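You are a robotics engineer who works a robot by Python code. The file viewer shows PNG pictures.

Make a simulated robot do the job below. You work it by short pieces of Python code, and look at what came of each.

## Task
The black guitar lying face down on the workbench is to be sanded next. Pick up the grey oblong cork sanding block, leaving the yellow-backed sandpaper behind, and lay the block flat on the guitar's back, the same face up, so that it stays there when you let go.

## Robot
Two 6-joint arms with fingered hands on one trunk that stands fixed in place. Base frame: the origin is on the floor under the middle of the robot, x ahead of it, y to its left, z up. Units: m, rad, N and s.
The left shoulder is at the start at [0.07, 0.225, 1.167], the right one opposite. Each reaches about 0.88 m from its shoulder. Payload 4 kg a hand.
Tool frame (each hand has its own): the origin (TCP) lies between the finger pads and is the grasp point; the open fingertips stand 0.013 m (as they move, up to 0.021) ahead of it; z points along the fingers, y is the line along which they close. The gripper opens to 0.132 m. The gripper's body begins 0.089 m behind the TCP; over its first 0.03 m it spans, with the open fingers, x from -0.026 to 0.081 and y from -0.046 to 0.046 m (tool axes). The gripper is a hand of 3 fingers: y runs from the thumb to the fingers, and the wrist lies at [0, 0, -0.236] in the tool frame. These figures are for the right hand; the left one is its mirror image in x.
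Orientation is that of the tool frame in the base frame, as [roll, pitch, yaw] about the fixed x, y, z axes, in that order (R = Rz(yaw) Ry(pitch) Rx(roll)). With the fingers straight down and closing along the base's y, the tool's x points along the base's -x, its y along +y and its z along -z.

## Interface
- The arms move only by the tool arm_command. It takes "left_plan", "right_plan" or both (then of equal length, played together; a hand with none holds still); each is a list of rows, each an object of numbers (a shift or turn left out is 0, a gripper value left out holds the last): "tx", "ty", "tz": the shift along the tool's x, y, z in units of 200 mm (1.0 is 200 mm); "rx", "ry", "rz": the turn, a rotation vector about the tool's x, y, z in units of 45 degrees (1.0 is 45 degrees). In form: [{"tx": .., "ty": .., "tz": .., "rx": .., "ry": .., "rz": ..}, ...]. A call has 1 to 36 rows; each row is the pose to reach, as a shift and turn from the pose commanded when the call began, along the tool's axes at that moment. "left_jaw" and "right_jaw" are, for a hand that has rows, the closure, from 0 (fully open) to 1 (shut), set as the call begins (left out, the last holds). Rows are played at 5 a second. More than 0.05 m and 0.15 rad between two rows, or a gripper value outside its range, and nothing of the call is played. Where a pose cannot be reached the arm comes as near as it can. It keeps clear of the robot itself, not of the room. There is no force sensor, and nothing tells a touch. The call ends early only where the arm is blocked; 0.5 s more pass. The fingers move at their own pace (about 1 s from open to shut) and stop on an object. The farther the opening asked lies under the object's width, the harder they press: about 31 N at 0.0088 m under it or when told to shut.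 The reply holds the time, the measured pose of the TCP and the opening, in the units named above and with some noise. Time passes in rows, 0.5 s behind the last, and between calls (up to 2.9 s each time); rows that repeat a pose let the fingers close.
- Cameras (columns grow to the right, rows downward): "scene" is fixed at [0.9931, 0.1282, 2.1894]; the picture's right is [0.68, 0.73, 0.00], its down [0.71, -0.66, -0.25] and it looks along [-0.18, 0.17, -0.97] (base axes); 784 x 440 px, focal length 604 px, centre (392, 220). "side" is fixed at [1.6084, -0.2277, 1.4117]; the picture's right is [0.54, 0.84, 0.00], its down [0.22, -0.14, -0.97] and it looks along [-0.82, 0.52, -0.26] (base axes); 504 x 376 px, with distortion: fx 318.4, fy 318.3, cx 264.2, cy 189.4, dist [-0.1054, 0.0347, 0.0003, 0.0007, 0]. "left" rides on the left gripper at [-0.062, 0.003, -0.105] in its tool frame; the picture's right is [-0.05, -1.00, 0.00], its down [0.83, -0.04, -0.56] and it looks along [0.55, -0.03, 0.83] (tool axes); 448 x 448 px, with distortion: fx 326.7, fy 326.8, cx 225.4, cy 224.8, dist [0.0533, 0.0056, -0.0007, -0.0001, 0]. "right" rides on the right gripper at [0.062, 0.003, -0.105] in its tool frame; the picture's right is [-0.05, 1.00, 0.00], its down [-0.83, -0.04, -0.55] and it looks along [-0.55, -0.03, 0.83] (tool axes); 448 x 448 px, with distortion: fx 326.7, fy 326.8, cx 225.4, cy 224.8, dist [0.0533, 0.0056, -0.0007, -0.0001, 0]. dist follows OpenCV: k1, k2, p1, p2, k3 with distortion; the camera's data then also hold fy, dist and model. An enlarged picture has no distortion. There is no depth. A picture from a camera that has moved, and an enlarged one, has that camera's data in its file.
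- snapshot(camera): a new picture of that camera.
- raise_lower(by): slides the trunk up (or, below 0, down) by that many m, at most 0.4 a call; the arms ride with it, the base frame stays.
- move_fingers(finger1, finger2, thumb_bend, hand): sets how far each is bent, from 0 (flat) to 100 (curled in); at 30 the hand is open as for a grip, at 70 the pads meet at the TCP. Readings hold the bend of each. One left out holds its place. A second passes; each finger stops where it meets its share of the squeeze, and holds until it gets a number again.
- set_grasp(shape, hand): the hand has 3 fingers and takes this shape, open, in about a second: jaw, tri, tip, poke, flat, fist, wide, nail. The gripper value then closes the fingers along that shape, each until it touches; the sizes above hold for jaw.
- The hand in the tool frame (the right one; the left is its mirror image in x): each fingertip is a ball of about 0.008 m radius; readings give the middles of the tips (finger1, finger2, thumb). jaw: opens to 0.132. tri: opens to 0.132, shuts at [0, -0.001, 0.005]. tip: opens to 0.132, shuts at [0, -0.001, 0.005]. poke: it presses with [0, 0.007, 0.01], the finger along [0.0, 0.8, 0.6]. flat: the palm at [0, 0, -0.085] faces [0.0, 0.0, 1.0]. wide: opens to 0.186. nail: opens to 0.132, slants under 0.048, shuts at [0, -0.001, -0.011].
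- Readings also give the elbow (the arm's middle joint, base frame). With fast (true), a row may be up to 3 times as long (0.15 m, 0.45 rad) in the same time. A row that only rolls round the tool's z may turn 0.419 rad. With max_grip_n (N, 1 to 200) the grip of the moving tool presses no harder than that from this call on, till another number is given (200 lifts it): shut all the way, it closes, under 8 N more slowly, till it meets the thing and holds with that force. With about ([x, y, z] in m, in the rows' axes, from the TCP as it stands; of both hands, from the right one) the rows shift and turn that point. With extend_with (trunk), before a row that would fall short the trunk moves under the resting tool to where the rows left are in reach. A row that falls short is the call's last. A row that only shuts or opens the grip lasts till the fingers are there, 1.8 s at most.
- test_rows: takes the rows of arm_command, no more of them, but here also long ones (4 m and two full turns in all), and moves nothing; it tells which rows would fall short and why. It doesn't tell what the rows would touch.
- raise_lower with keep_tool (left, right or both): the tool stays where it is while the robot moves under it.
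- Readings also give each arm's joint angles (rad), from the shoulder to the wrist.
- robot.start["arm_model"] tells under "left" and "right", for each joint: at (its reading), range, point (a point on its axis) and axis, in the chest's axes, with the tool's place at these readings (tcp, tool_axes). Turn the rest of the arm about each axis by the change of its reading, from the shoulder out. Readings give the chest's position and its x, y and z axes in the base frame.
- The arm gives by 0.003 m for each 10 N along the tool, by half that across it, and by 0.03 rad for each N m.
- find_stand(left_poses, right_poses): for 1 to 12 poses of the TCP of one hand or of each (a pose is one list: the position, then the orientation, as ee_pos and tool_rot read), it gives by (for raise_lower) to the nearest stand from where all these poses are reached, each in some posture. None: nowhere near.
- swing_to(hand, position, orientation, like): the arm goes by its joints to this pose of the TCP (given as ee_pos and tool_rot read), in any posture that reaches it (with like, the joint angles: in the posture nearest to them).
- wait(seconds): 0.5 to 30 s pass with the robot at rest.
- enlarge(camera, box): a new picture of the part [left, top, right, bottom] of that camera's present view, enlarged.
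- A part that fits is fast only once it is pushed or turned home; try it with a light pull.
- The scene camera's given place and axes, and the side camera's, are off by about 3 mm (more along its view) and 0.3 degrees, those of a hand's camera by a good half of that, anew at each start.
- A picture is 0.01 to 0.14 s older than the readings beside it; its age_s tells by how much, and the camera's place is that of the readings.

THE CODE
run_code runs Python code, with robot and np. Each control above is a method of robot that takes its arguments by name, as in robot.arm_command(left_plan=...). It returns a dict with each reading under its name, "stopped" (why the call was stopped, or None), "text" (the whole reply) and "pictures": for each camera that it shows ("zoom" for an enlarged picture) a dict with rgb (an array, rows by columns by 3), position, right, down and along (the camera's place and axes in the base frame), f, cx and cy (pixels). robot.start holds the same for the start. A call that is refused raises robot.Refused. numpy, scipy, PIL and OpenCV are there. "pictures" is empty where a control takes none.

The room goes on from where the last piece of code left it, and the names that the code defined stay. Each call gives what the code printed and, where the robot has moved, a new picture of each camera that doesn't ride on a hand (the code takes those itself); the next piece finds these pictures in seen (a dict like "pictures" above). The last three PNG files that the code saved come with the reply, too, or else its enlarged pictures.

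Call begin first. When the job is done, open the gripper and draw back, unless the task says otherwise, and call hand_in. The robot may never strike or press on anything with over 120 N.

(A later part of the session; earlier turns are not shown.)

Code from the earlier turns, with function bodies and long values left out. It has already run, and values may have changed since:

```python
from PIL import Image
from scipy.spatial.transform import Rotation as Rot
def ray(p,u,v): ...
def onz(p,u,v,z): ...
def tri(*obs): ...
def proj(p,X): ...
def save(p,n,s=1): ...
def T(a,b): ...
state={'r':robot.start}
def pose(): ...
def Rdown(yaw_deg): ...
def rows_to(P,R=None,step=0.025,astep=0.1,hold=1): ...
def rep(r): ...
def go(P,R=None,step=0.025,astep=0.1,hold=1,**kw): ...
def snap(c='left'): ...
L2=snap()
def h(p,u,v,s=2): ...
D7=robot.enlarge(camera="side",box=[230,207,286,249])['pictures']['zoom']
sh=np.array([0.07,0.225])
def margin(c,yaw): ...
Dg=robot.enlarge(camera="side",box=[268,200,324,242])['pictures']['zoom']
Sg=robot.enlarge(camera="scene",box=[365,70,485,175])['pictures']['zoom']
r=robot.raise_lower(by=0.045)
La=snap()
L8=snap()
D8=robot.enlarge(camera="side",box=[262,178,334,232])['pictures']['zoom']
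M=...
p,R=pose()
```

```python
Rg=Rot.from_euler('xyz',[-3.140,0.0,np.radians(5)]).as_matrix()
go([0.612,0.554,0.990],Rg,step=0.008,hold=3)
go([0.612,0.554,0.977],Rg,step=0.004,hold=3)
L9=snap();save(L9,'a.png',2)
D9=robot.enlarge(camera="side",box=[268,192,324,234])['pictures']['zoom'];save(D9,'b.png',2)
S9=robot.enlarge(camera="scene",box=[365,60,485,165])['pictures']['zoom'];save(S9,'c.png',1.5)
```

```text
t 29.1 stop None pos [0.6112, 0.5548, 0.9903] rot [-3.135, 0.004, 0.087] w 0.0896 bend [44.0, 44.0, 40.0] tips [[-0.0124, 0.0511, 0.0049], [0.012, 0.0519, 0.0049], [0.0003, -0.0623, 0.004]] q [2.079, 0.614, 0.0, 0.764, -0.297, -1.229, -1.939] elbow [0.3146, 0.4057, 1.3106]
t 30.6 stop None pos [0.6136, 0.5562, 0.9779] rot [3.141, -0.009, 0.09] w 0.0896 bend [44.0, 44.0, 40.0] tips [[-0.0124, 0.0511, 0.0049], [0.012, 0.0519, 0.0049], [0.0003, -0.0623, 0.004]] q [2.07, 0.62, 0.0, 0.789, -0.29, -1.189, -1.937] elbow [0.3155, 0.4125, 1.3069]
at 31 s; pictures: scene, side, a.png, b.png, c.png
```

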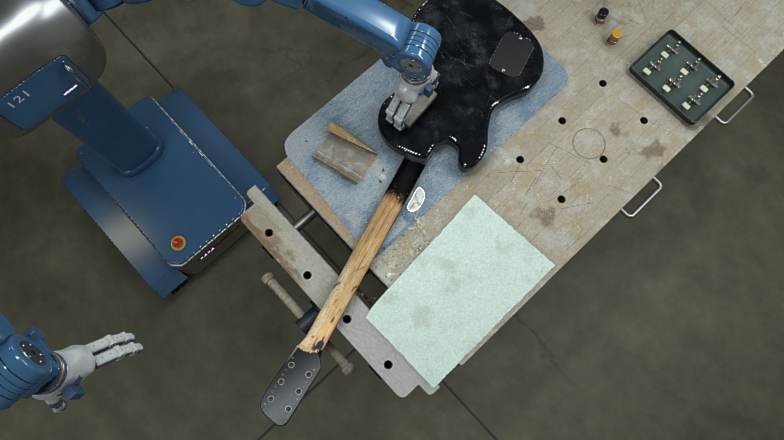

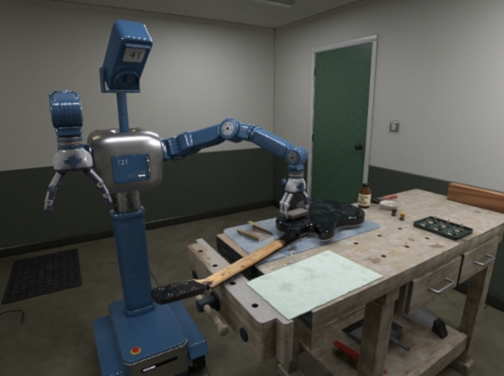

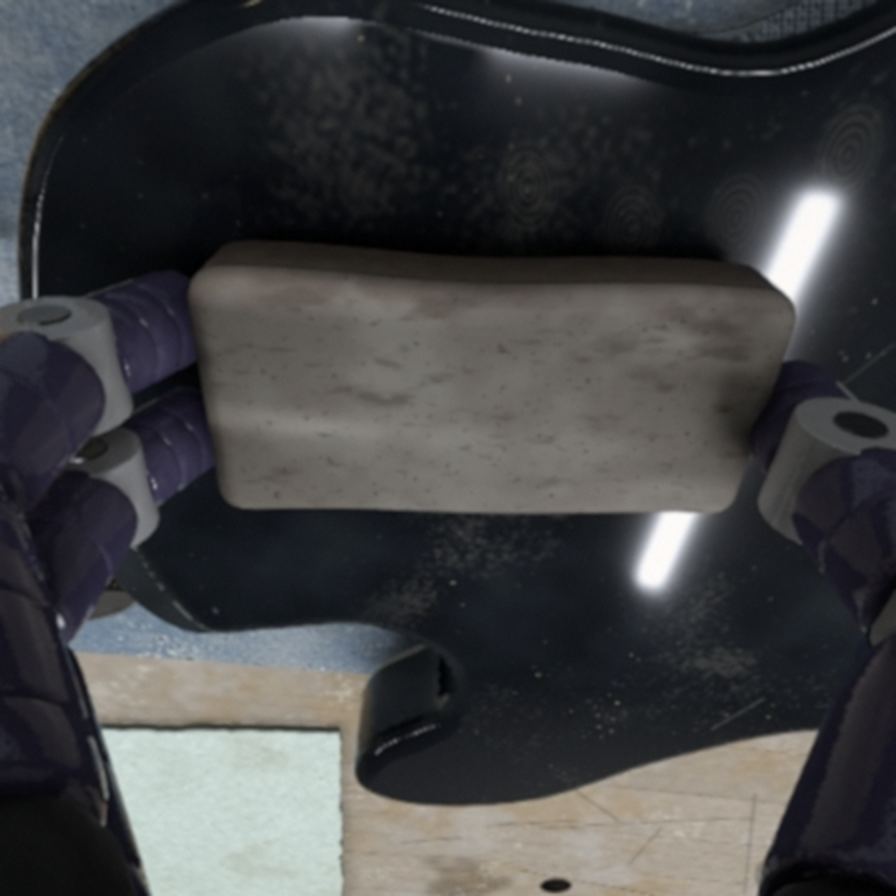

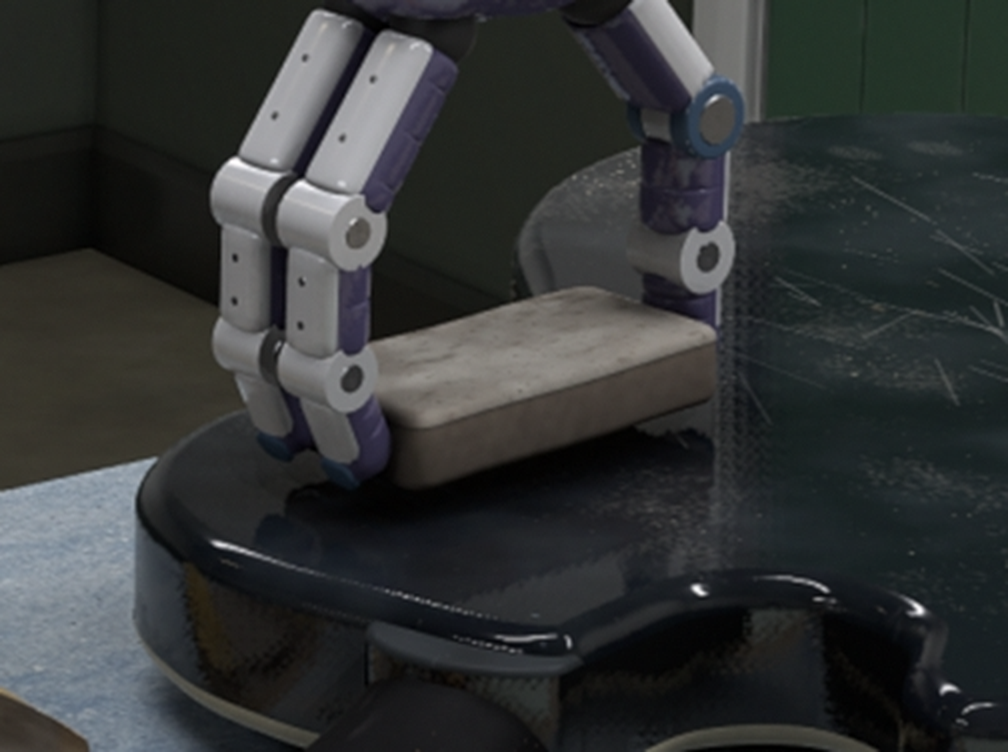

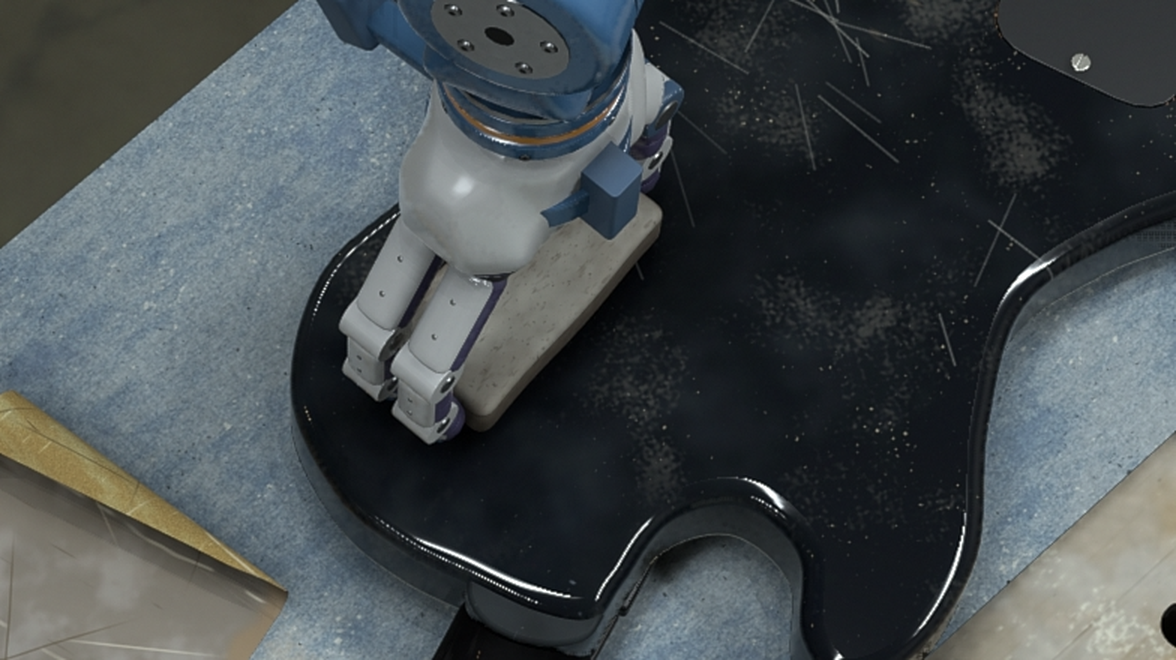

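```python
def saveg(p,n,s=2,g=0.5):
    im=Image.fromarray((255*(p['rgb']/255.)**g).astype(np.uint8));im.resize((int(im.width*s),int(im.height*s)),Image.LANCZOS).save(n)
saveg(D9,'a.png')
r=robot.arm_command(left_plan=[dict(tz=0.0015*i/0.2) for i in (1,2,3,4,4,4,4)]);state['r']=r;rep(r)
D10=robot.enlarge(camera="side",box=[268,192,324,234])['pictures']['zoom'];saveg(D10,'b.png')
L10=snap();saveg(L10,'c.png',2,0.6)
```

```text
t 32.6 stop None pos [0.6131, 0.5546, 0.9707] rot [3.141, -0.009, 0.09] w 0.0527 bend [58.0, 57.0, 51.0] tips [[-0.0118, 0.0286, 0.0049], [0.0115, 0.0289, 0.005], [-0.0004, -0.0414, 0.0034]] q [2.061, 0.621, 0.0, 0.794, -0.286, -1.176, -1.939] elbow [0.3153, 0.4134, 1.3084]
at 34 s; pictures: scene, side, a.png, b.png, c.png
```

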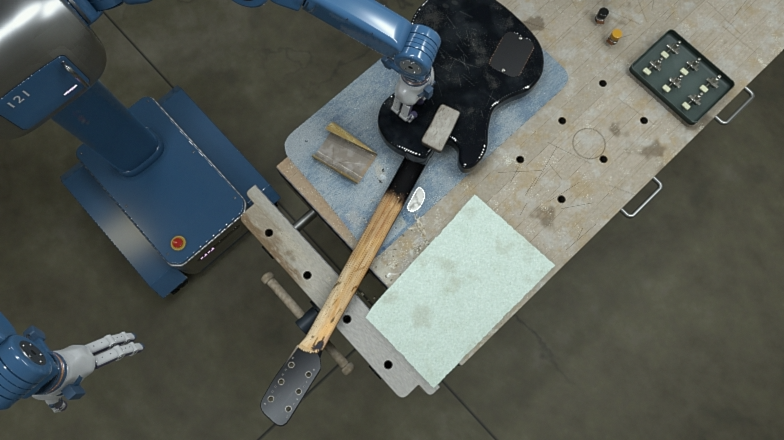

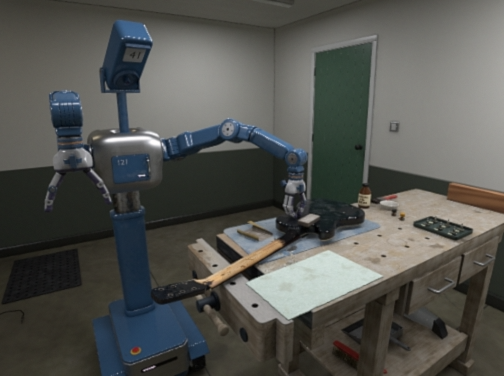

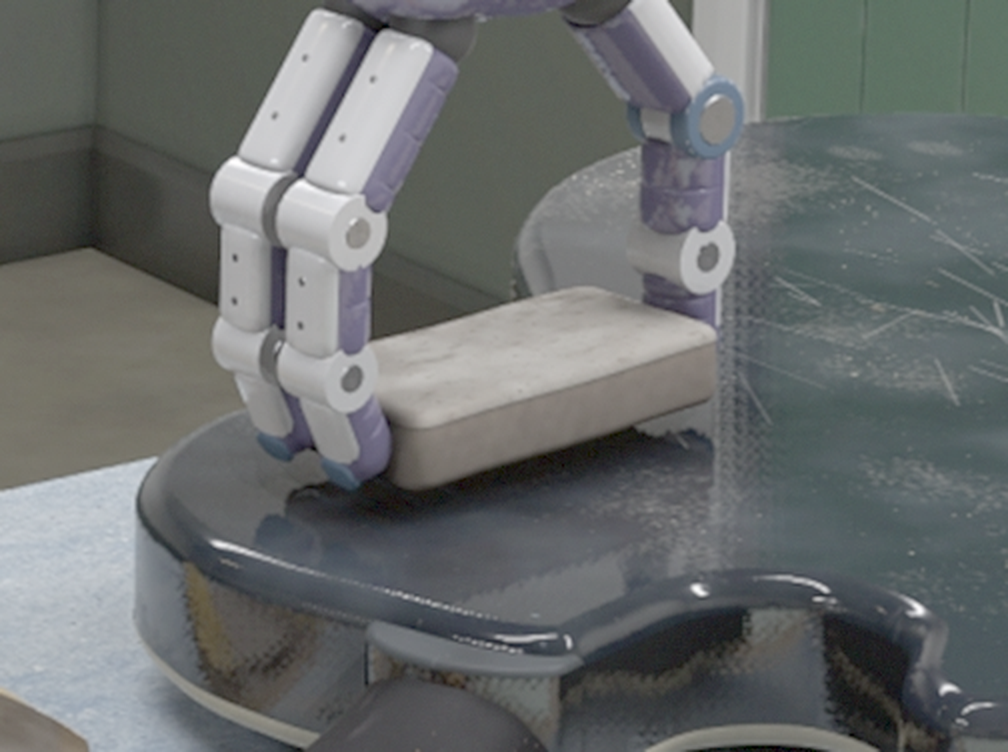

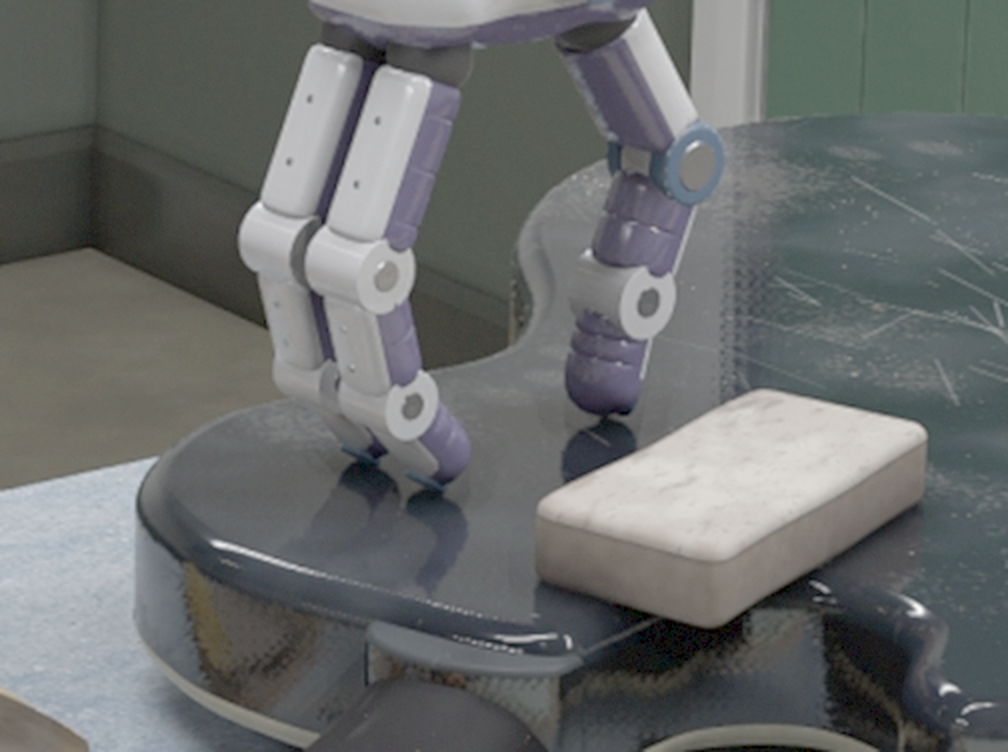

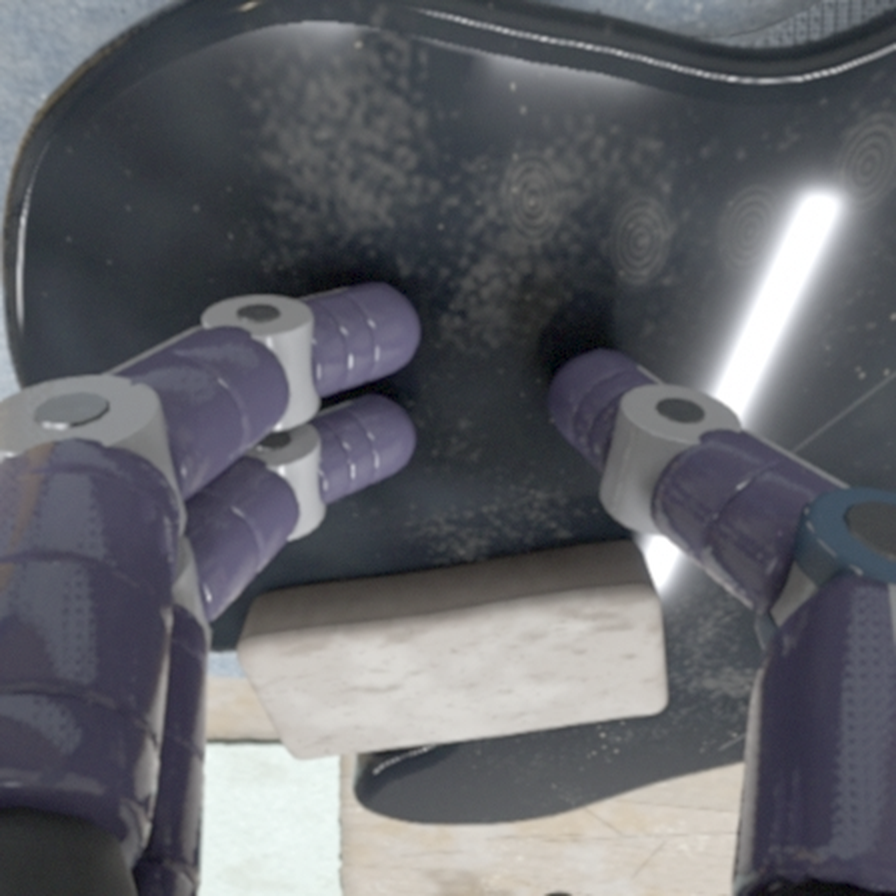

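```python
print(r['text'])
Sx=robot.enlarge(camera="scene",box=[401,90,481,165])['pictures']['zoom'];save(Sx,'a.png',1.5)
Zx=robot.enlarge(camera="left",box=[110,220,340,448])['pictures']['zoom'];save(Zx,'b.png',2)
Dx=robot.enlarge(camera="side",box=[282,198,338,240])['pictures']['zoom'];saveg(Dx,'c.png',2,0.7)
```

```text
time_s: 32.6
left_ee_pos: [0.6131, 0.5546, 0.9707]
left_tool_rot: [3.141, -0.009, 0.09]
left_width: 0.0527
left_shape: jaw
left_bend: [58.0, 57.0, 51.0]
left_fingertips: [[-0.0118, 0.0286, 0.0049], [0.0115, 0.0289, 0.005], [-0.0004, -0.0414, 0.0034]]
left_joint angles: [2.061, 0.621, 0.0, 0.794, -0.286, -1.176, -1.939]
left_elbow: [0.3153, 0.4134, 1.3084]
right_ee_pos: [0.6643, -0.2262, 1.16]
right_tool_rot: [-3.141, 0.014, 3.14]
right_width: 0.1318
right_shape: jaw
right_bend: [30.0, 30.0, 30.0]
right_fingertips: [[0.0116, 0.0742, 0.0047], [-0.0123, 0.0738, 0.0049], [-0.0004, -0.0744, 0.0035]]
right_joint angles: [2.375, 0.0, 0.0, 0.939, 0.0, -1.405, -1.571]
right_elbow: [0.3137, -0.226, 1.421]
left joints allow a turn about the tool's z of: [0.873, -4.887]
trunk travel left (down, up): [-0.745, 0.095]
chest position: [0.0239, -0.0003, 1.2089]
chest axes: [[0.9998, 0.0, -0.0193], [0.0, 1.0, 0.0], [0.0193, 0.0, 0.9998]]
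at 34 s; pictures: a.png, b.png, c.png
```

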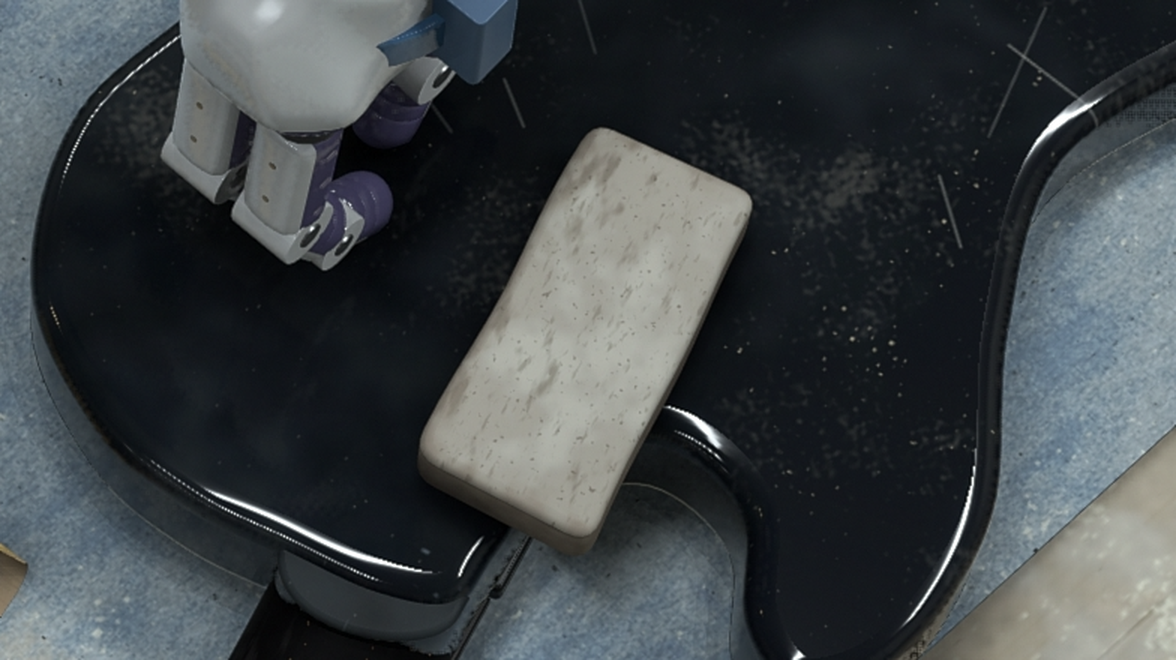

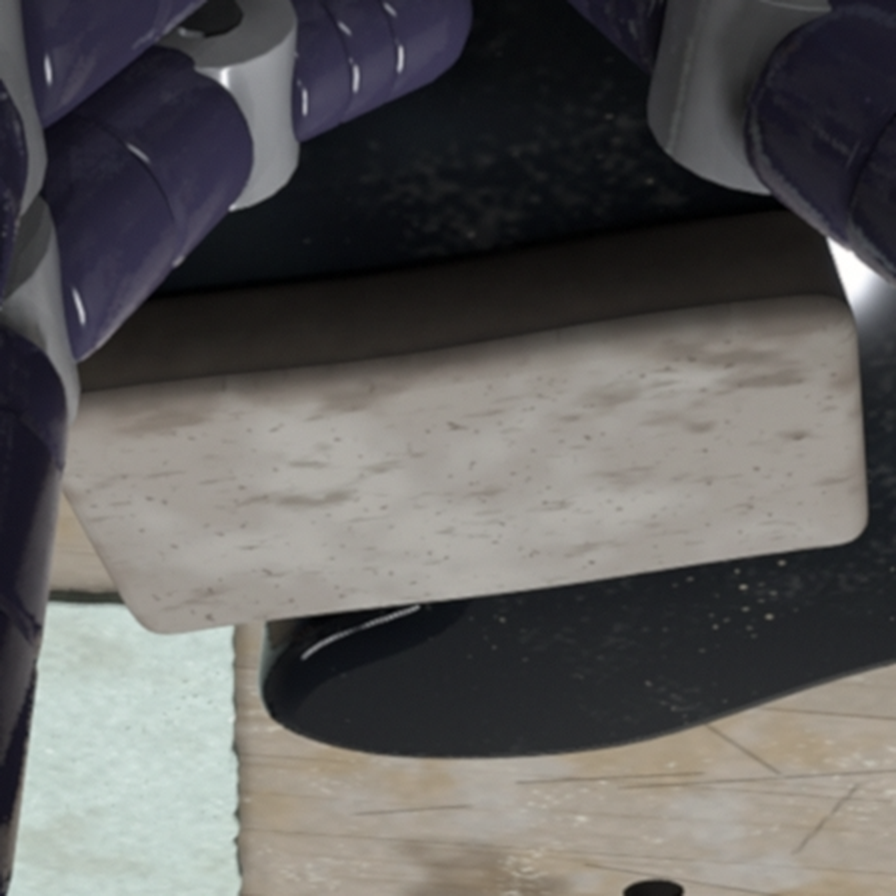

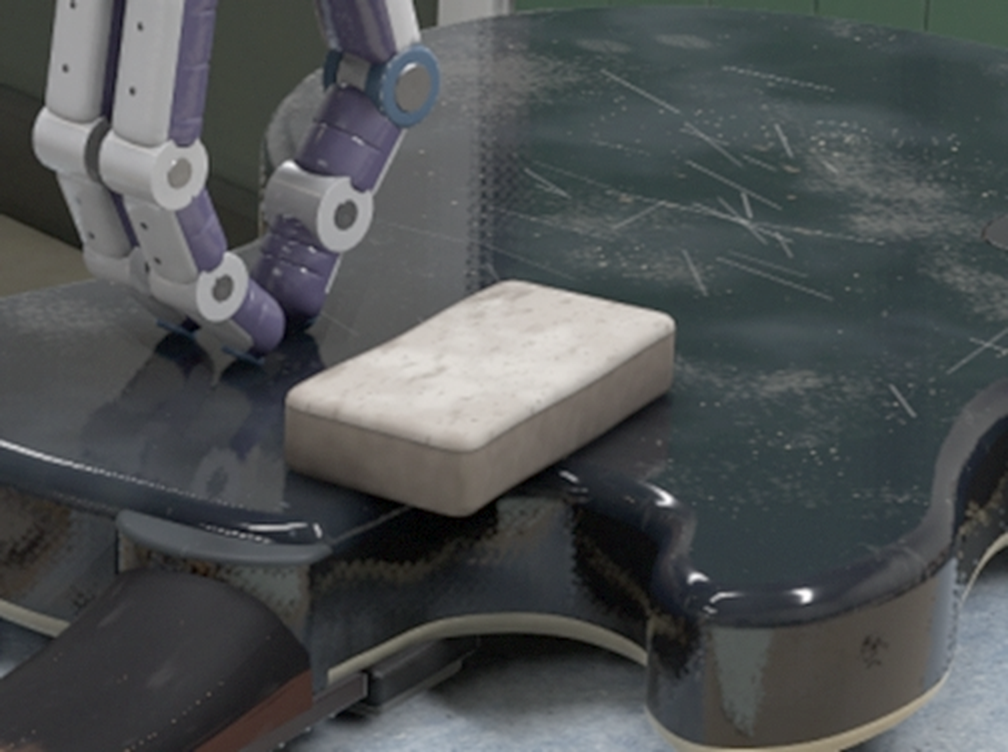

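```python
r=robot.arm_command(left_plan=[dict(tz=-0.01*i/0.2) for i in (1,2,3,4,5,6,7,8,8)]);state['r']=r;rep(r)
r=robot.arm_command(left_plan=[dict(tz=0)]*5,left_jaw=0.0);state['r']=r;rep(r)
L11=snap();save(L11,'a.png',2)
C=[tri(h(Sx,*a,1.5),h(Dx,*b)) for a,b in [((597,124),(507,278)),((757,197),(680,317)),((588,545),(467,452)),((415,450),(281,401))]]
for c in C: print(c)
B=np.array([onz(*h(Sx,*a,1.5),0.9715) for a in [(594,120),(760,196),(588,548),(412,452)]]);print(B,B.mean(0))
for b in [(30,30,30),(20,20,10),(10,10,0),(0,0,0)]:
    r=robot.move_fingers(finger1=b[0],finger2=b[1],thumb_bend=b[2],hand='left');state['r']=r;print(b,r['left_fingertips'],r['left_bend'])
    if b[0]==20: saveg(robot.enlarge(camera="side",box=[252,160,342,228])['pictures']['zoom'],'b.png',2,0.7)
r=robot.set_grasp(shape='wide',hand='left');state['r']=r;rep(r)
saveg(robot.enlarge(camera="side",box=[252,160,342,228])['pictures']['zoom'],'c.png',2,0.7)
```

```text
t 37.0 stop None pos [0.6139, 0.555, 1.0516] rot [-3.141, -0.009, 0.09] w 0.0 bend [73.0, 73.0, 72.0] tips [[-0.0124, 0.0016, 0.0039], [0.0121, 0.0019, 0.004], [0.0, -0.0049, 0.003]] q [2.175, 0.606, 0.0, 0.737, -0.326, -1.337, -1.929] elbow [0.3075, 0.4101, 1.3376]
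t 38.8 stop None pos [0.614, 0.5548, 1.0518] rot [-3.141, -0.009, 0.09] w 0.132 bend [30.0, 30.0, 29.0] tips [[-0.0121, 0.0721, 0.0052], [0.0124, 0.0732, 0.0046], [0.0003, -0.0747, 0.0045]] q [2.176, 0.604, 0.0, 0.737, -0.326, -1.337, -1.929] elbow [0.3062, 0.4102, 1.336]
(array([0.6512, 0.6032, 0.9737]), [0.0037, 0.0037])
(array([0.6926, 0.6189, 0.9734]), [0.0042, 0.0042])
(array([0.7291, 0.5251, 0.9716]), [0.0042, 0.0042])
(array([0.6822, 0.5114, 0.9713]), [0.0041, 0.0041])
[[0.6471 0.6012 0.9715]
 [0.6899 0.6169 0.9715]
 [0.7271 0.5211 0.9715]
 [0.6798 0.5071 0.9715]] [0.686  0.5616 0.9715]
(30, 30, 30) [[-0.0121, 0.0721, 0.0052], [0.0124, 0.0732, 0.0046], [0.0003, -0.0747, 0.0045]] [30.0, 30.0, 29.0]
(20, 20, 10) [[-0.0126, 0.0839, 0.0002], [0.0128, 0.0846, 0.0012], [0.0, -0.0896, -0.0037]] [21.0, 20.0, 13.0]
(10, 10, 0) [[-0.0119, 0.0941, -0.0061], [0.012, 0.0946, -0.0059], [0.0003, -0.0952, -0.0084]] [11.0, 10.0, 1.0]
(0, 0, 0) [[-0.012, 0.1028, -0.0126], [0.0115, 0.1018, -0.0112], [0.0003, -0.0952, -0.0084]] [0.0, 1.0, 1.0]
t 43.7 stop None pos [0.614, 0.5548, 1.0518] rot [-3.141, -0.009, 0.09] w 0.1856 bend [1.0, 3.0, 0.0] tips [[-0.012, 0.1028, -0.0126], [0.0115, 0.1018, -0.0112], [0.0004, -0.1021, -0.0161]] q [2.176, 0.604, 0.0, 0.737, -0.326, -1.337, -1.929] elbow [0.3062, 0.4102, 1.336]
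at 44 s; pictures: scene, side, a.png, b.png, c.png
```

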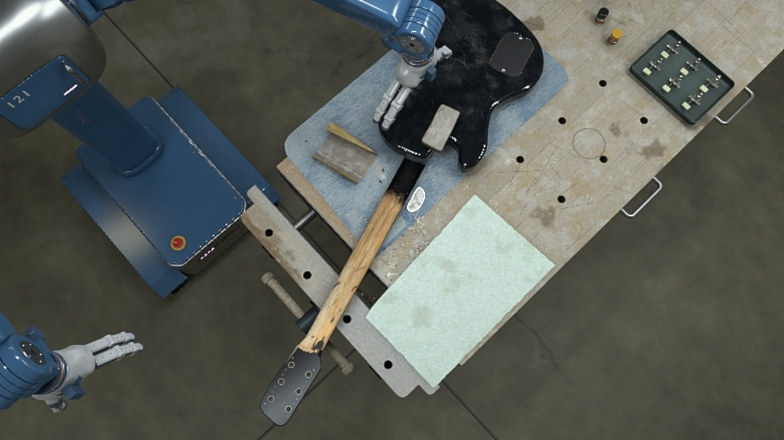

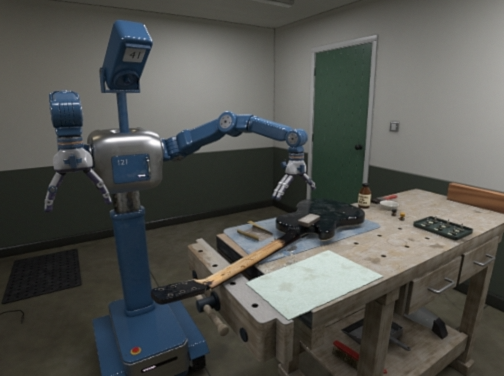

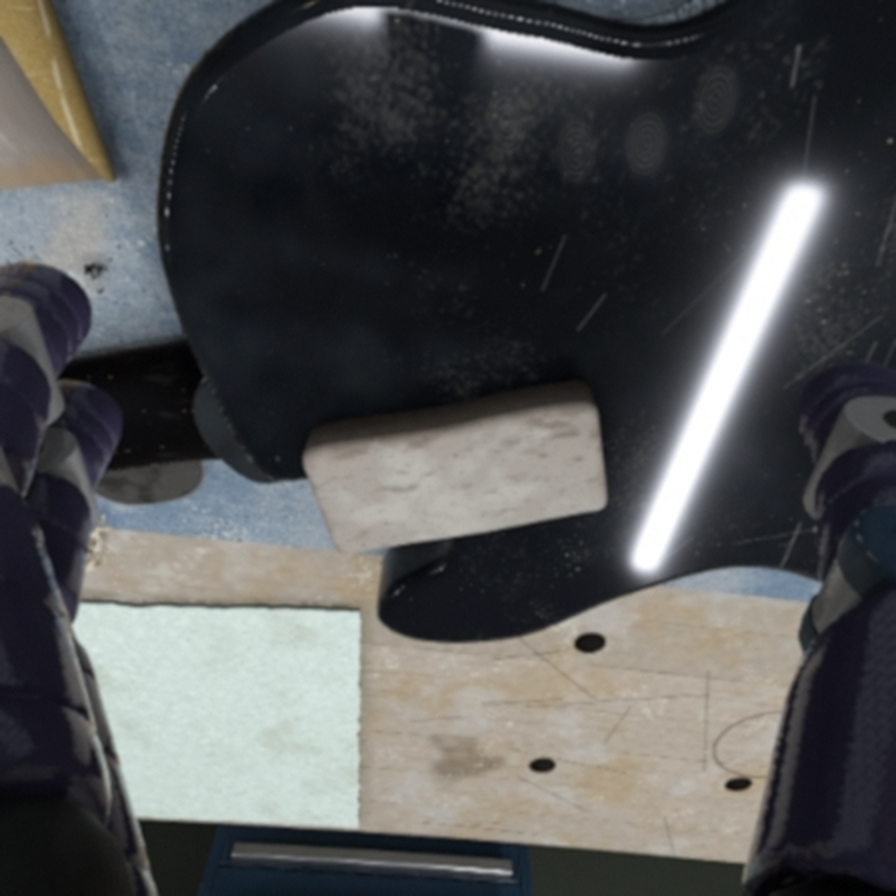

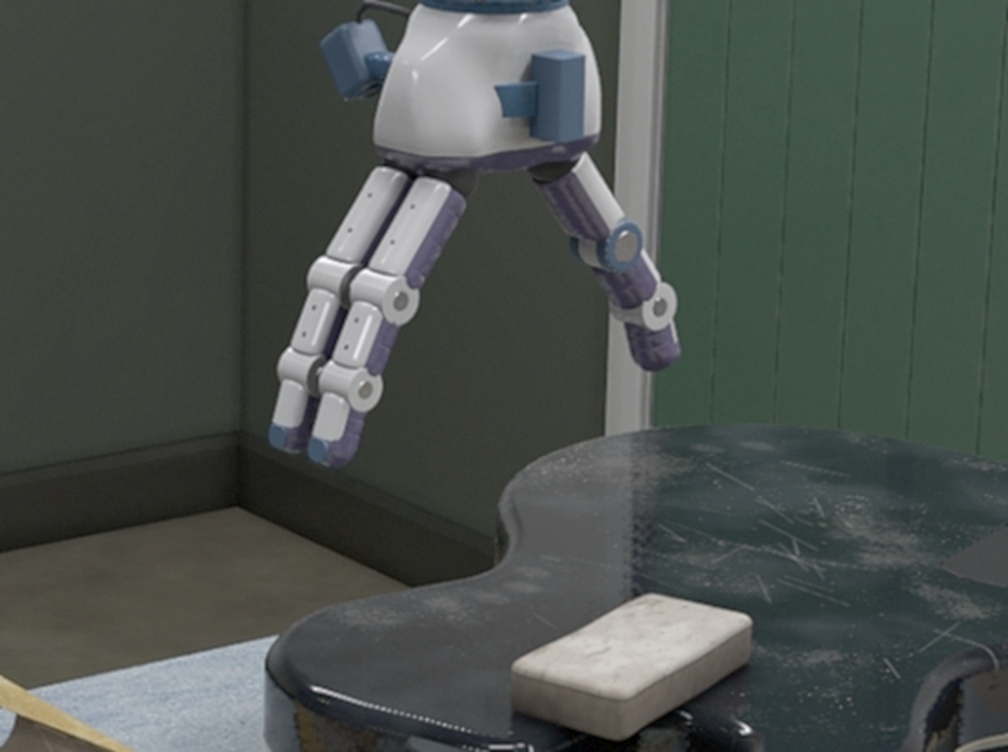

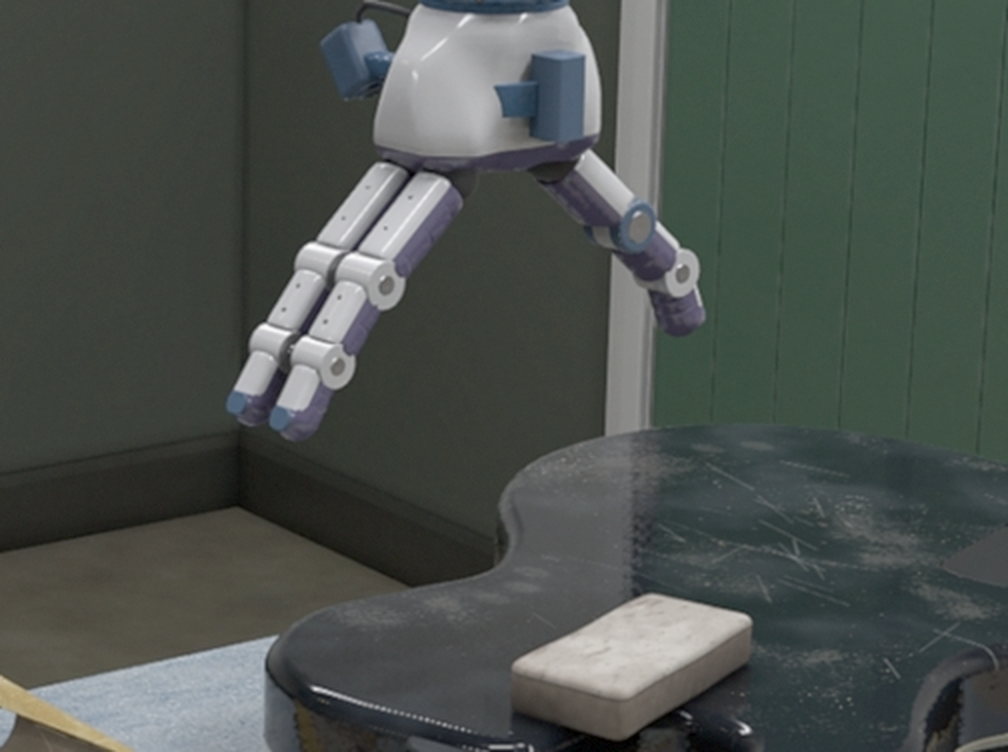

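```python
B2=np.array([onz(*h(L11,*a),0.9705) for a in [(597,400),(610,505),(340,556),(303,448)]]);print(B2,B2.mean(0))
r=robot.set_grasp(shape='jaw',hand='left');state['r']=r
r=robot.move_fingers(finger1=42,finger2=42,thumb_bend=100,hand='left');state['r']=r;print(r['left_fingertips'],r['left_bend'])
r=robot.wait(seconds=1.5);state['r']=r;rep(r)
saveg(robot.enlarge(camera="side",box=[252,160,342,228])['pictures']['zoom'],'a.png',2,0.7)
save(snap(),'b.png',2)
```

```text
[[0.6481 0.6071 0.9705]
 [0.69   0.6232 0.9705]
 [0.7288 0.5275 0.9705]
 [0.6804 0.5128 0.9705]] [0.6868 0.5677 0.9705]
[[-0.0119, 0.0675, 0.006], [0.0114, 0.0673, 0.0062], [-0.0003, -0.0482, 0.0109]] [34.0, 34.0, 34.0]
t 47.4 stop None pos [0.614, 0.5548, 1.0518] rot [-3.141, -0.009, 0.09] w 0.0341 bend [41.0, 41.0, 82.0] tips [[-0.0117, 0.0549, 0.0051], [0.0124, 0.0544, 0.0048], [0.0001, 0.0087, -0.0066]] q [2.176, 0.604, 0.0, 0.737, -0.326, -1.337, -1.929] elbow [0.3062, 0.4102, 1.336]
at 47 s; pictures: scene, side, a.png, b.png
```

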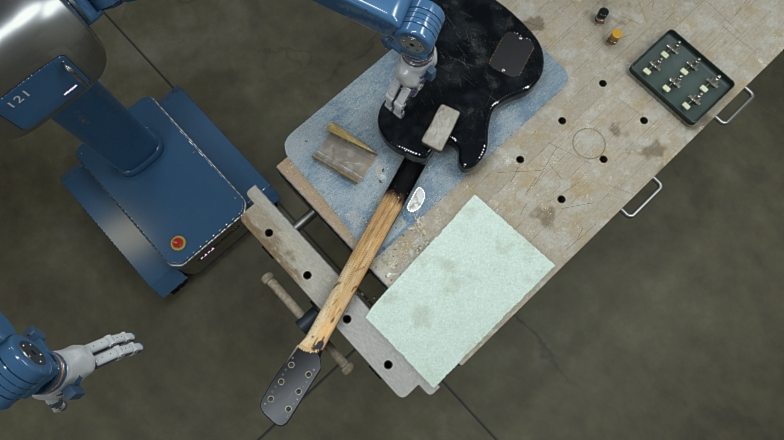

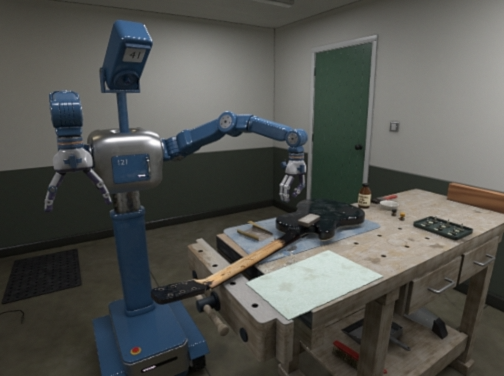

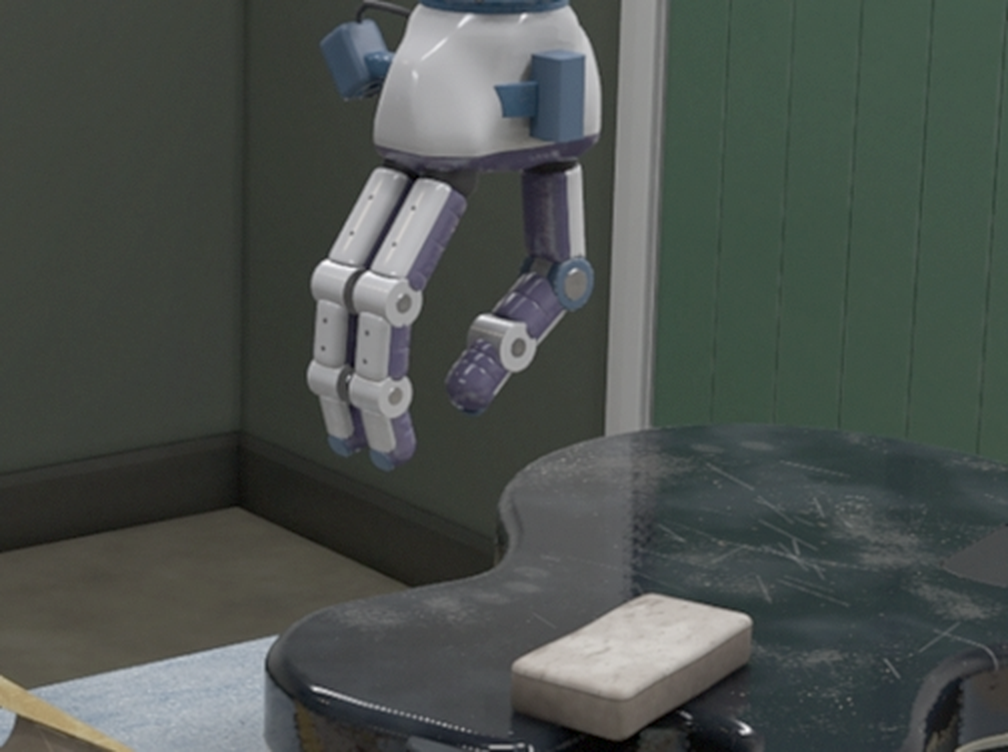

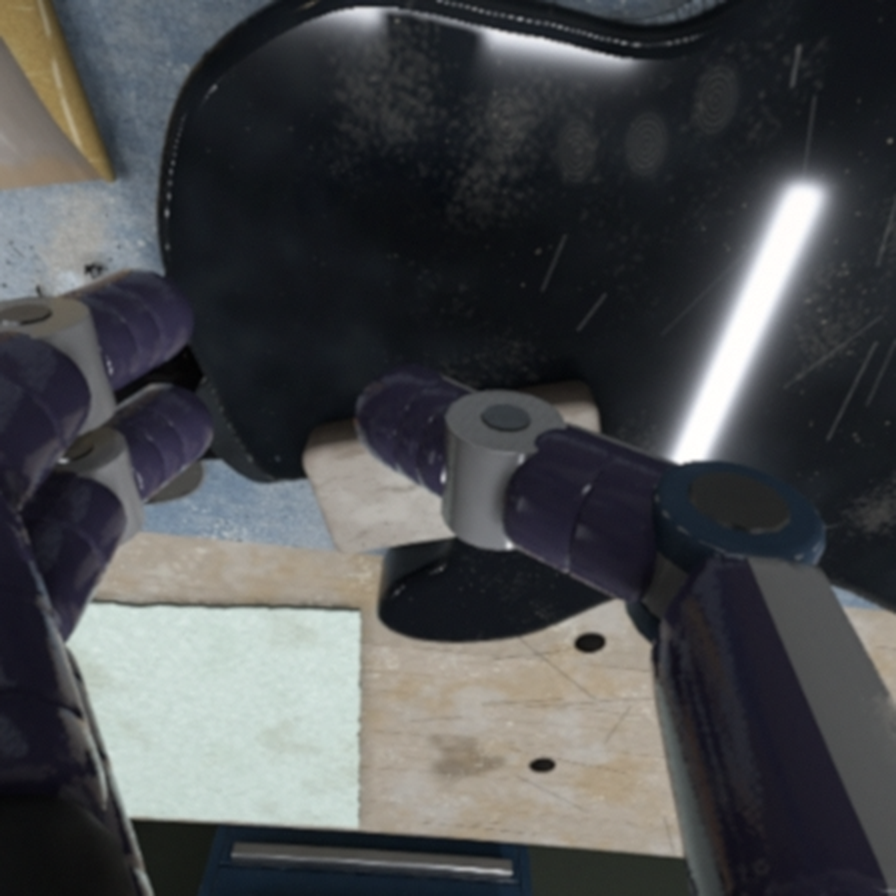

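```python
r=robot.wait(seconds=2);state['r']=r;rep(r)
tips=np.array(r['left_fingertips'])
def Rtilt(yaw,t):
    R=Rdown(yaw);return R@Rot.from_rotvec([-np.radians(t),0,0]).as_matrix()
Bc=np.array([0.6868,0.566])
yawn=20
n=np.array([np.cos(np.radians(yawn)),np.sin(np.radians(yawn)),0])
for t in (14,17,20):
    R=Rtilt(yawn,t)
    mid=tips[:2].mean(0)
    F=np.array([*Bc,0.9655])+n*(0.0235+0.008+0.010)
    P=F-R@mid
    W=P-R[:,2]*0.236
    print(t,'z axis',R[:,2],'TCP',P,'wrist dist',np.linalg.norm(W[:2]-sh),'tips',P+tips@R.T)
    print(robot.test_rows(left_plan=rows_to(P+[0,0,0.06],R)+rows_to(P,R)[-1:])['text'])
```

```text
t 49.4 stop None pos [0.614, 0.5548, 1.0518] rot [-3.141, -0.009, 0.09] w 0.0318 bend [42.0, 42.0, 100.0] tips [[-0.0118, 0.054, 0.0053], [0.0116, 0.0538, 0.0052], [0.0002, 0.025, -0.03]] q [2.176, 0.604, 0.0, 0.737, -0.326, -1.337, -1.929] elbow [0.3062, 0.4102, 1.336]
14 z axis [ 0.2273  0.0827 -0.9703] TCP [0.6754 0.562  0.9576] wrist dist 0.6365707217540332 tips [[0.7299 0.5692 0.9655]
 [0.7217 0.5912 0.9655]
 [0.6913 0.568  0.9927]]
every row is in reach
left fingertips at the last pose, as now bent (base frame): [[0.729, 0.568, 0.965], [0.721, 0.591, 0.965], [0.69, 0.567, 0.992]]
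17 z axis [ 0.2747  0.1    -0.9563] TCP [0.6759 0.5621 0.9548] wrist dist 0.6253273260343516 tips [[0.7299 0.5692 0.9655]
 [0.7217 0.5912 0.9655]
 [0.69   0.5675 0.9908]]
every row is in reach
left fingertips at the last pose, as now bent (base frame): [[0.729, 0.568, 0.965], [0.72, 0.591, 0.965], [0.689, 0.566, 0.99]]
20 z axis [ 0.3214  0.117  -0.9397] TCP [0.6765 0.5624 0.952 ] wrist dist 0.6144195770640216 tips [[0.7299 0.5692 0.9655]
 [0.7217 0.5912 0.9655]
 [0.6888 0.5671 0.9887]]
every row is in reach
left fingertips at the last pose, as now bent (base frame): [[0.729, 0.568, 0.965], [0.72, 0.59, 0.965], [0.688, 0.566, 0.988]]
at 49 s; pictures: scene, side
```

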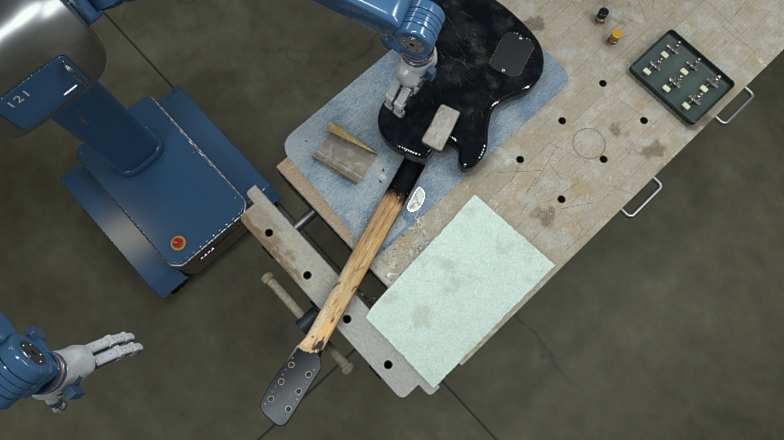

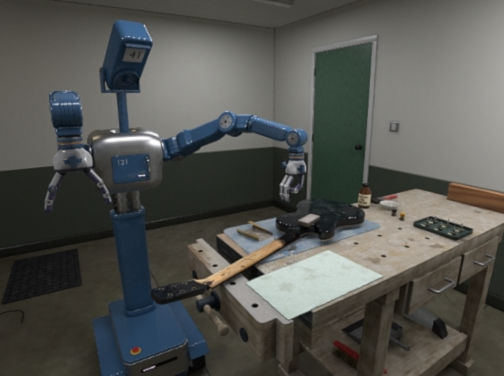

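```python
saveg(robot.enlarge(camera="side",box=[262,165,332,218])['pictures']['zoom'],'c.png',2,0.7)
Rt=Rtilt(20,16)
mid=tips[:2].mean(0)
F=np.array([*Bc,0.9655])+n*(0.0235+0.008+0.010)
Pt=F-Rt@mid
go(Pt+[0,0,0.05],Rt,hold=3)
saveg(robot.enlarge(camera="side",box=[272,175,342,228])['pictures']['zoom'],'a.png',2,0.7)
L12=snap();save(L12,'b.png',2)
```

```text
t 54.2 stop None pos [0.6751, 0.561, 1.005] rot [2.867, 0.002, 1.912] w 0.0424 bend [42.0, 42.0, 100.0] tips [[-0.0118, 0.054, 0.0053], [0.0116, 0.0538, 0.0052], [-0.0001, 0.0245, -0.0423]] q [2.126, 0.6, 0.0, 0.838, -0.286, -0.932, -0.087] elbow [0.3118, 0.4065, 1.3246]
at 54 s; pictures: scene, side, c.png, a.png, b.png
```

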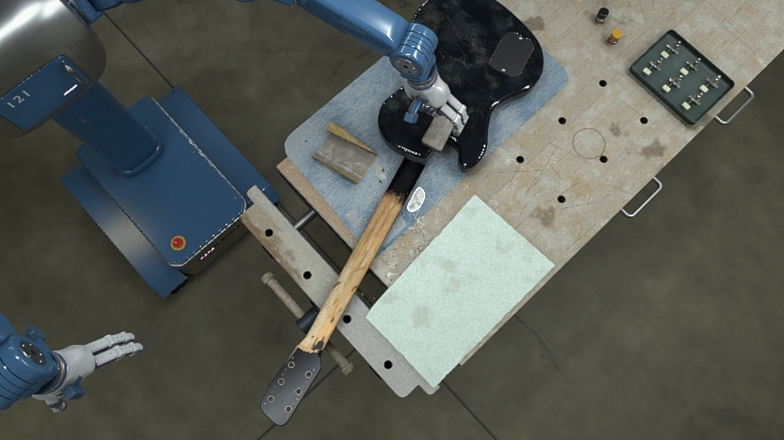

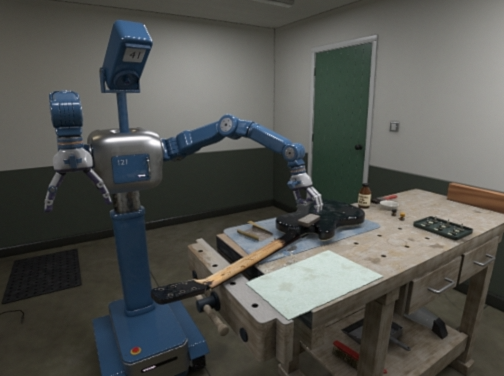

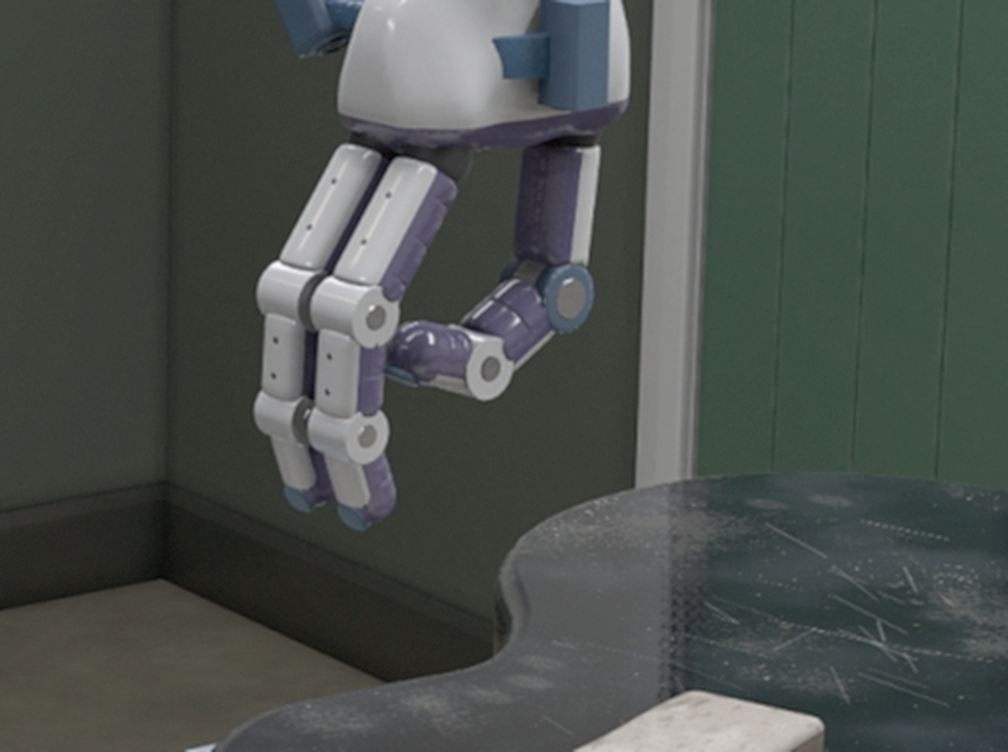

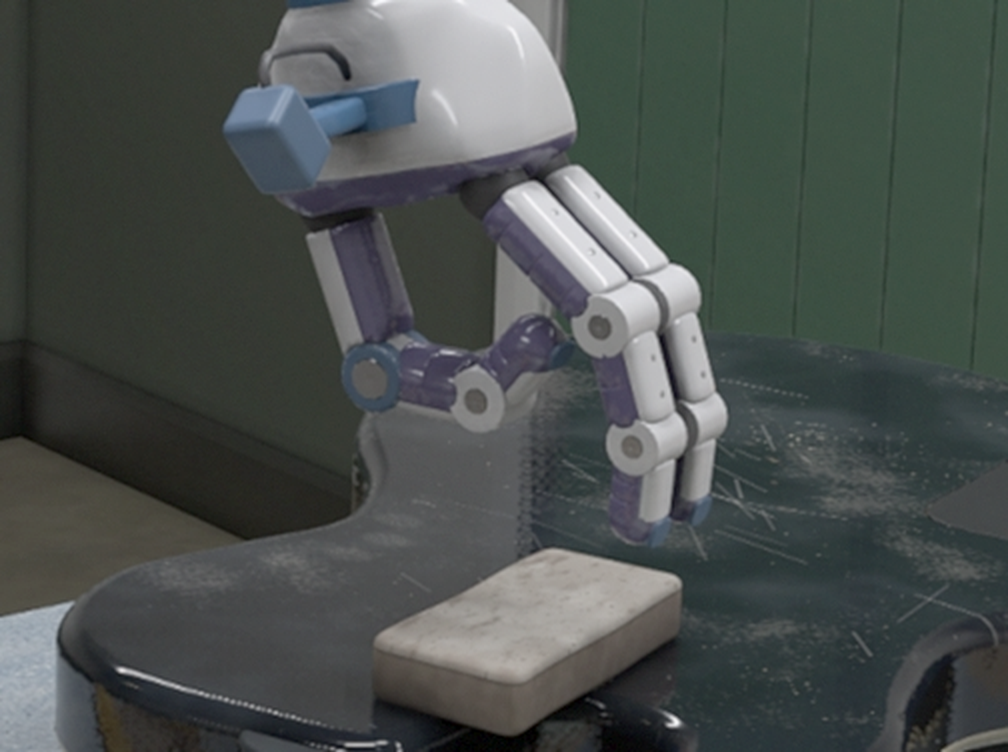

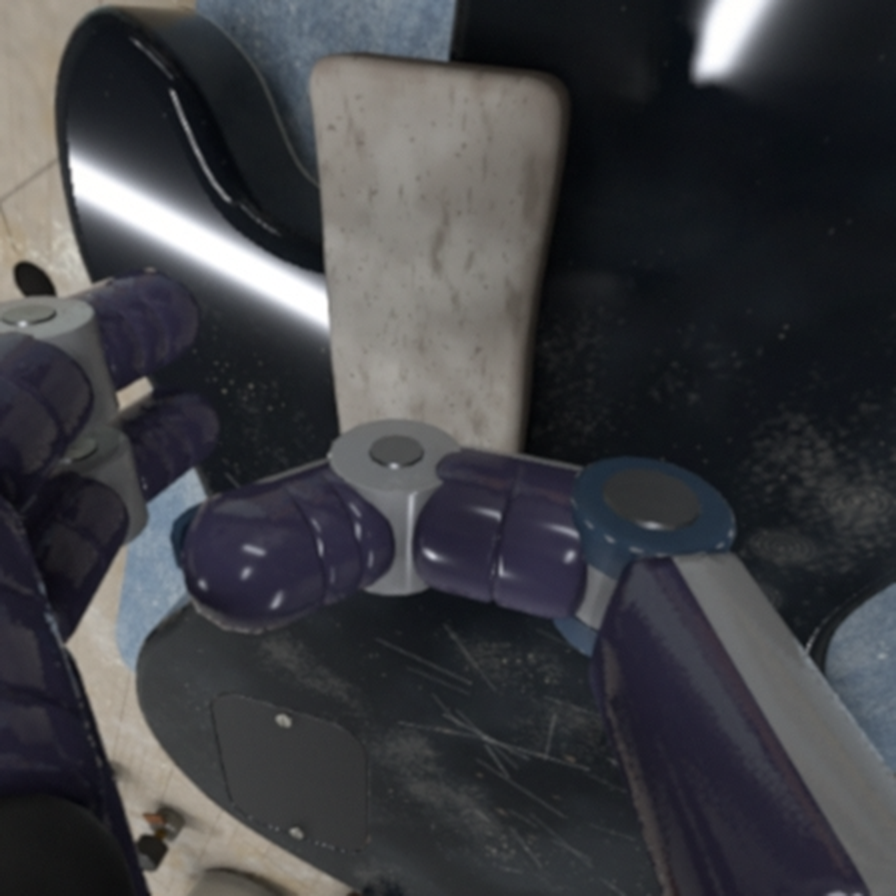

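```python
D12=robot.enlarge(camera="side",box=[272,175,342,228])['pictures']['zoom']
k1=tri(h(D12,476,400),h(L12,396,451));k2=tri(h(D12,370,377),h(L12,650,497));print(k1,k2)
p,R=pose();print(p+np.array(state['r']['left_fingertips'])@R.T)
Q=np.array([onz(*h(L12,*a),0.9705) for a in [(312,100),(325,260),(338,420),(562,130),(535,290),(518,440),(350,57),(530,76)]])
m=np.array([-n[1],n[0],0])
print(np.round((Q-[*Bc,0])@n*1000,1),np.round((Q-[*Bc,0])@m*1000,1))
```

```text
(array([0.6768, 0.5552, 1.0332]), [0.0015, 0.0015]) (array([0.6445, 0.542 , 1.0342]), [0.0019, 0.0019])
[[0.7294 0.5678 1.0146]
 [0.7213 0.5897 1.0146]
 [0.6865 0.565  1.0524]]
[ 25.8  25.3  24.5 -24.5 -23.2 -23.5  17.3 -17.5] [-43.7 -12.1  30.1 -42.6 -12.1  25.8 -51.4 -50.7]
at 54 s; pictures: 107_zoom.png
```

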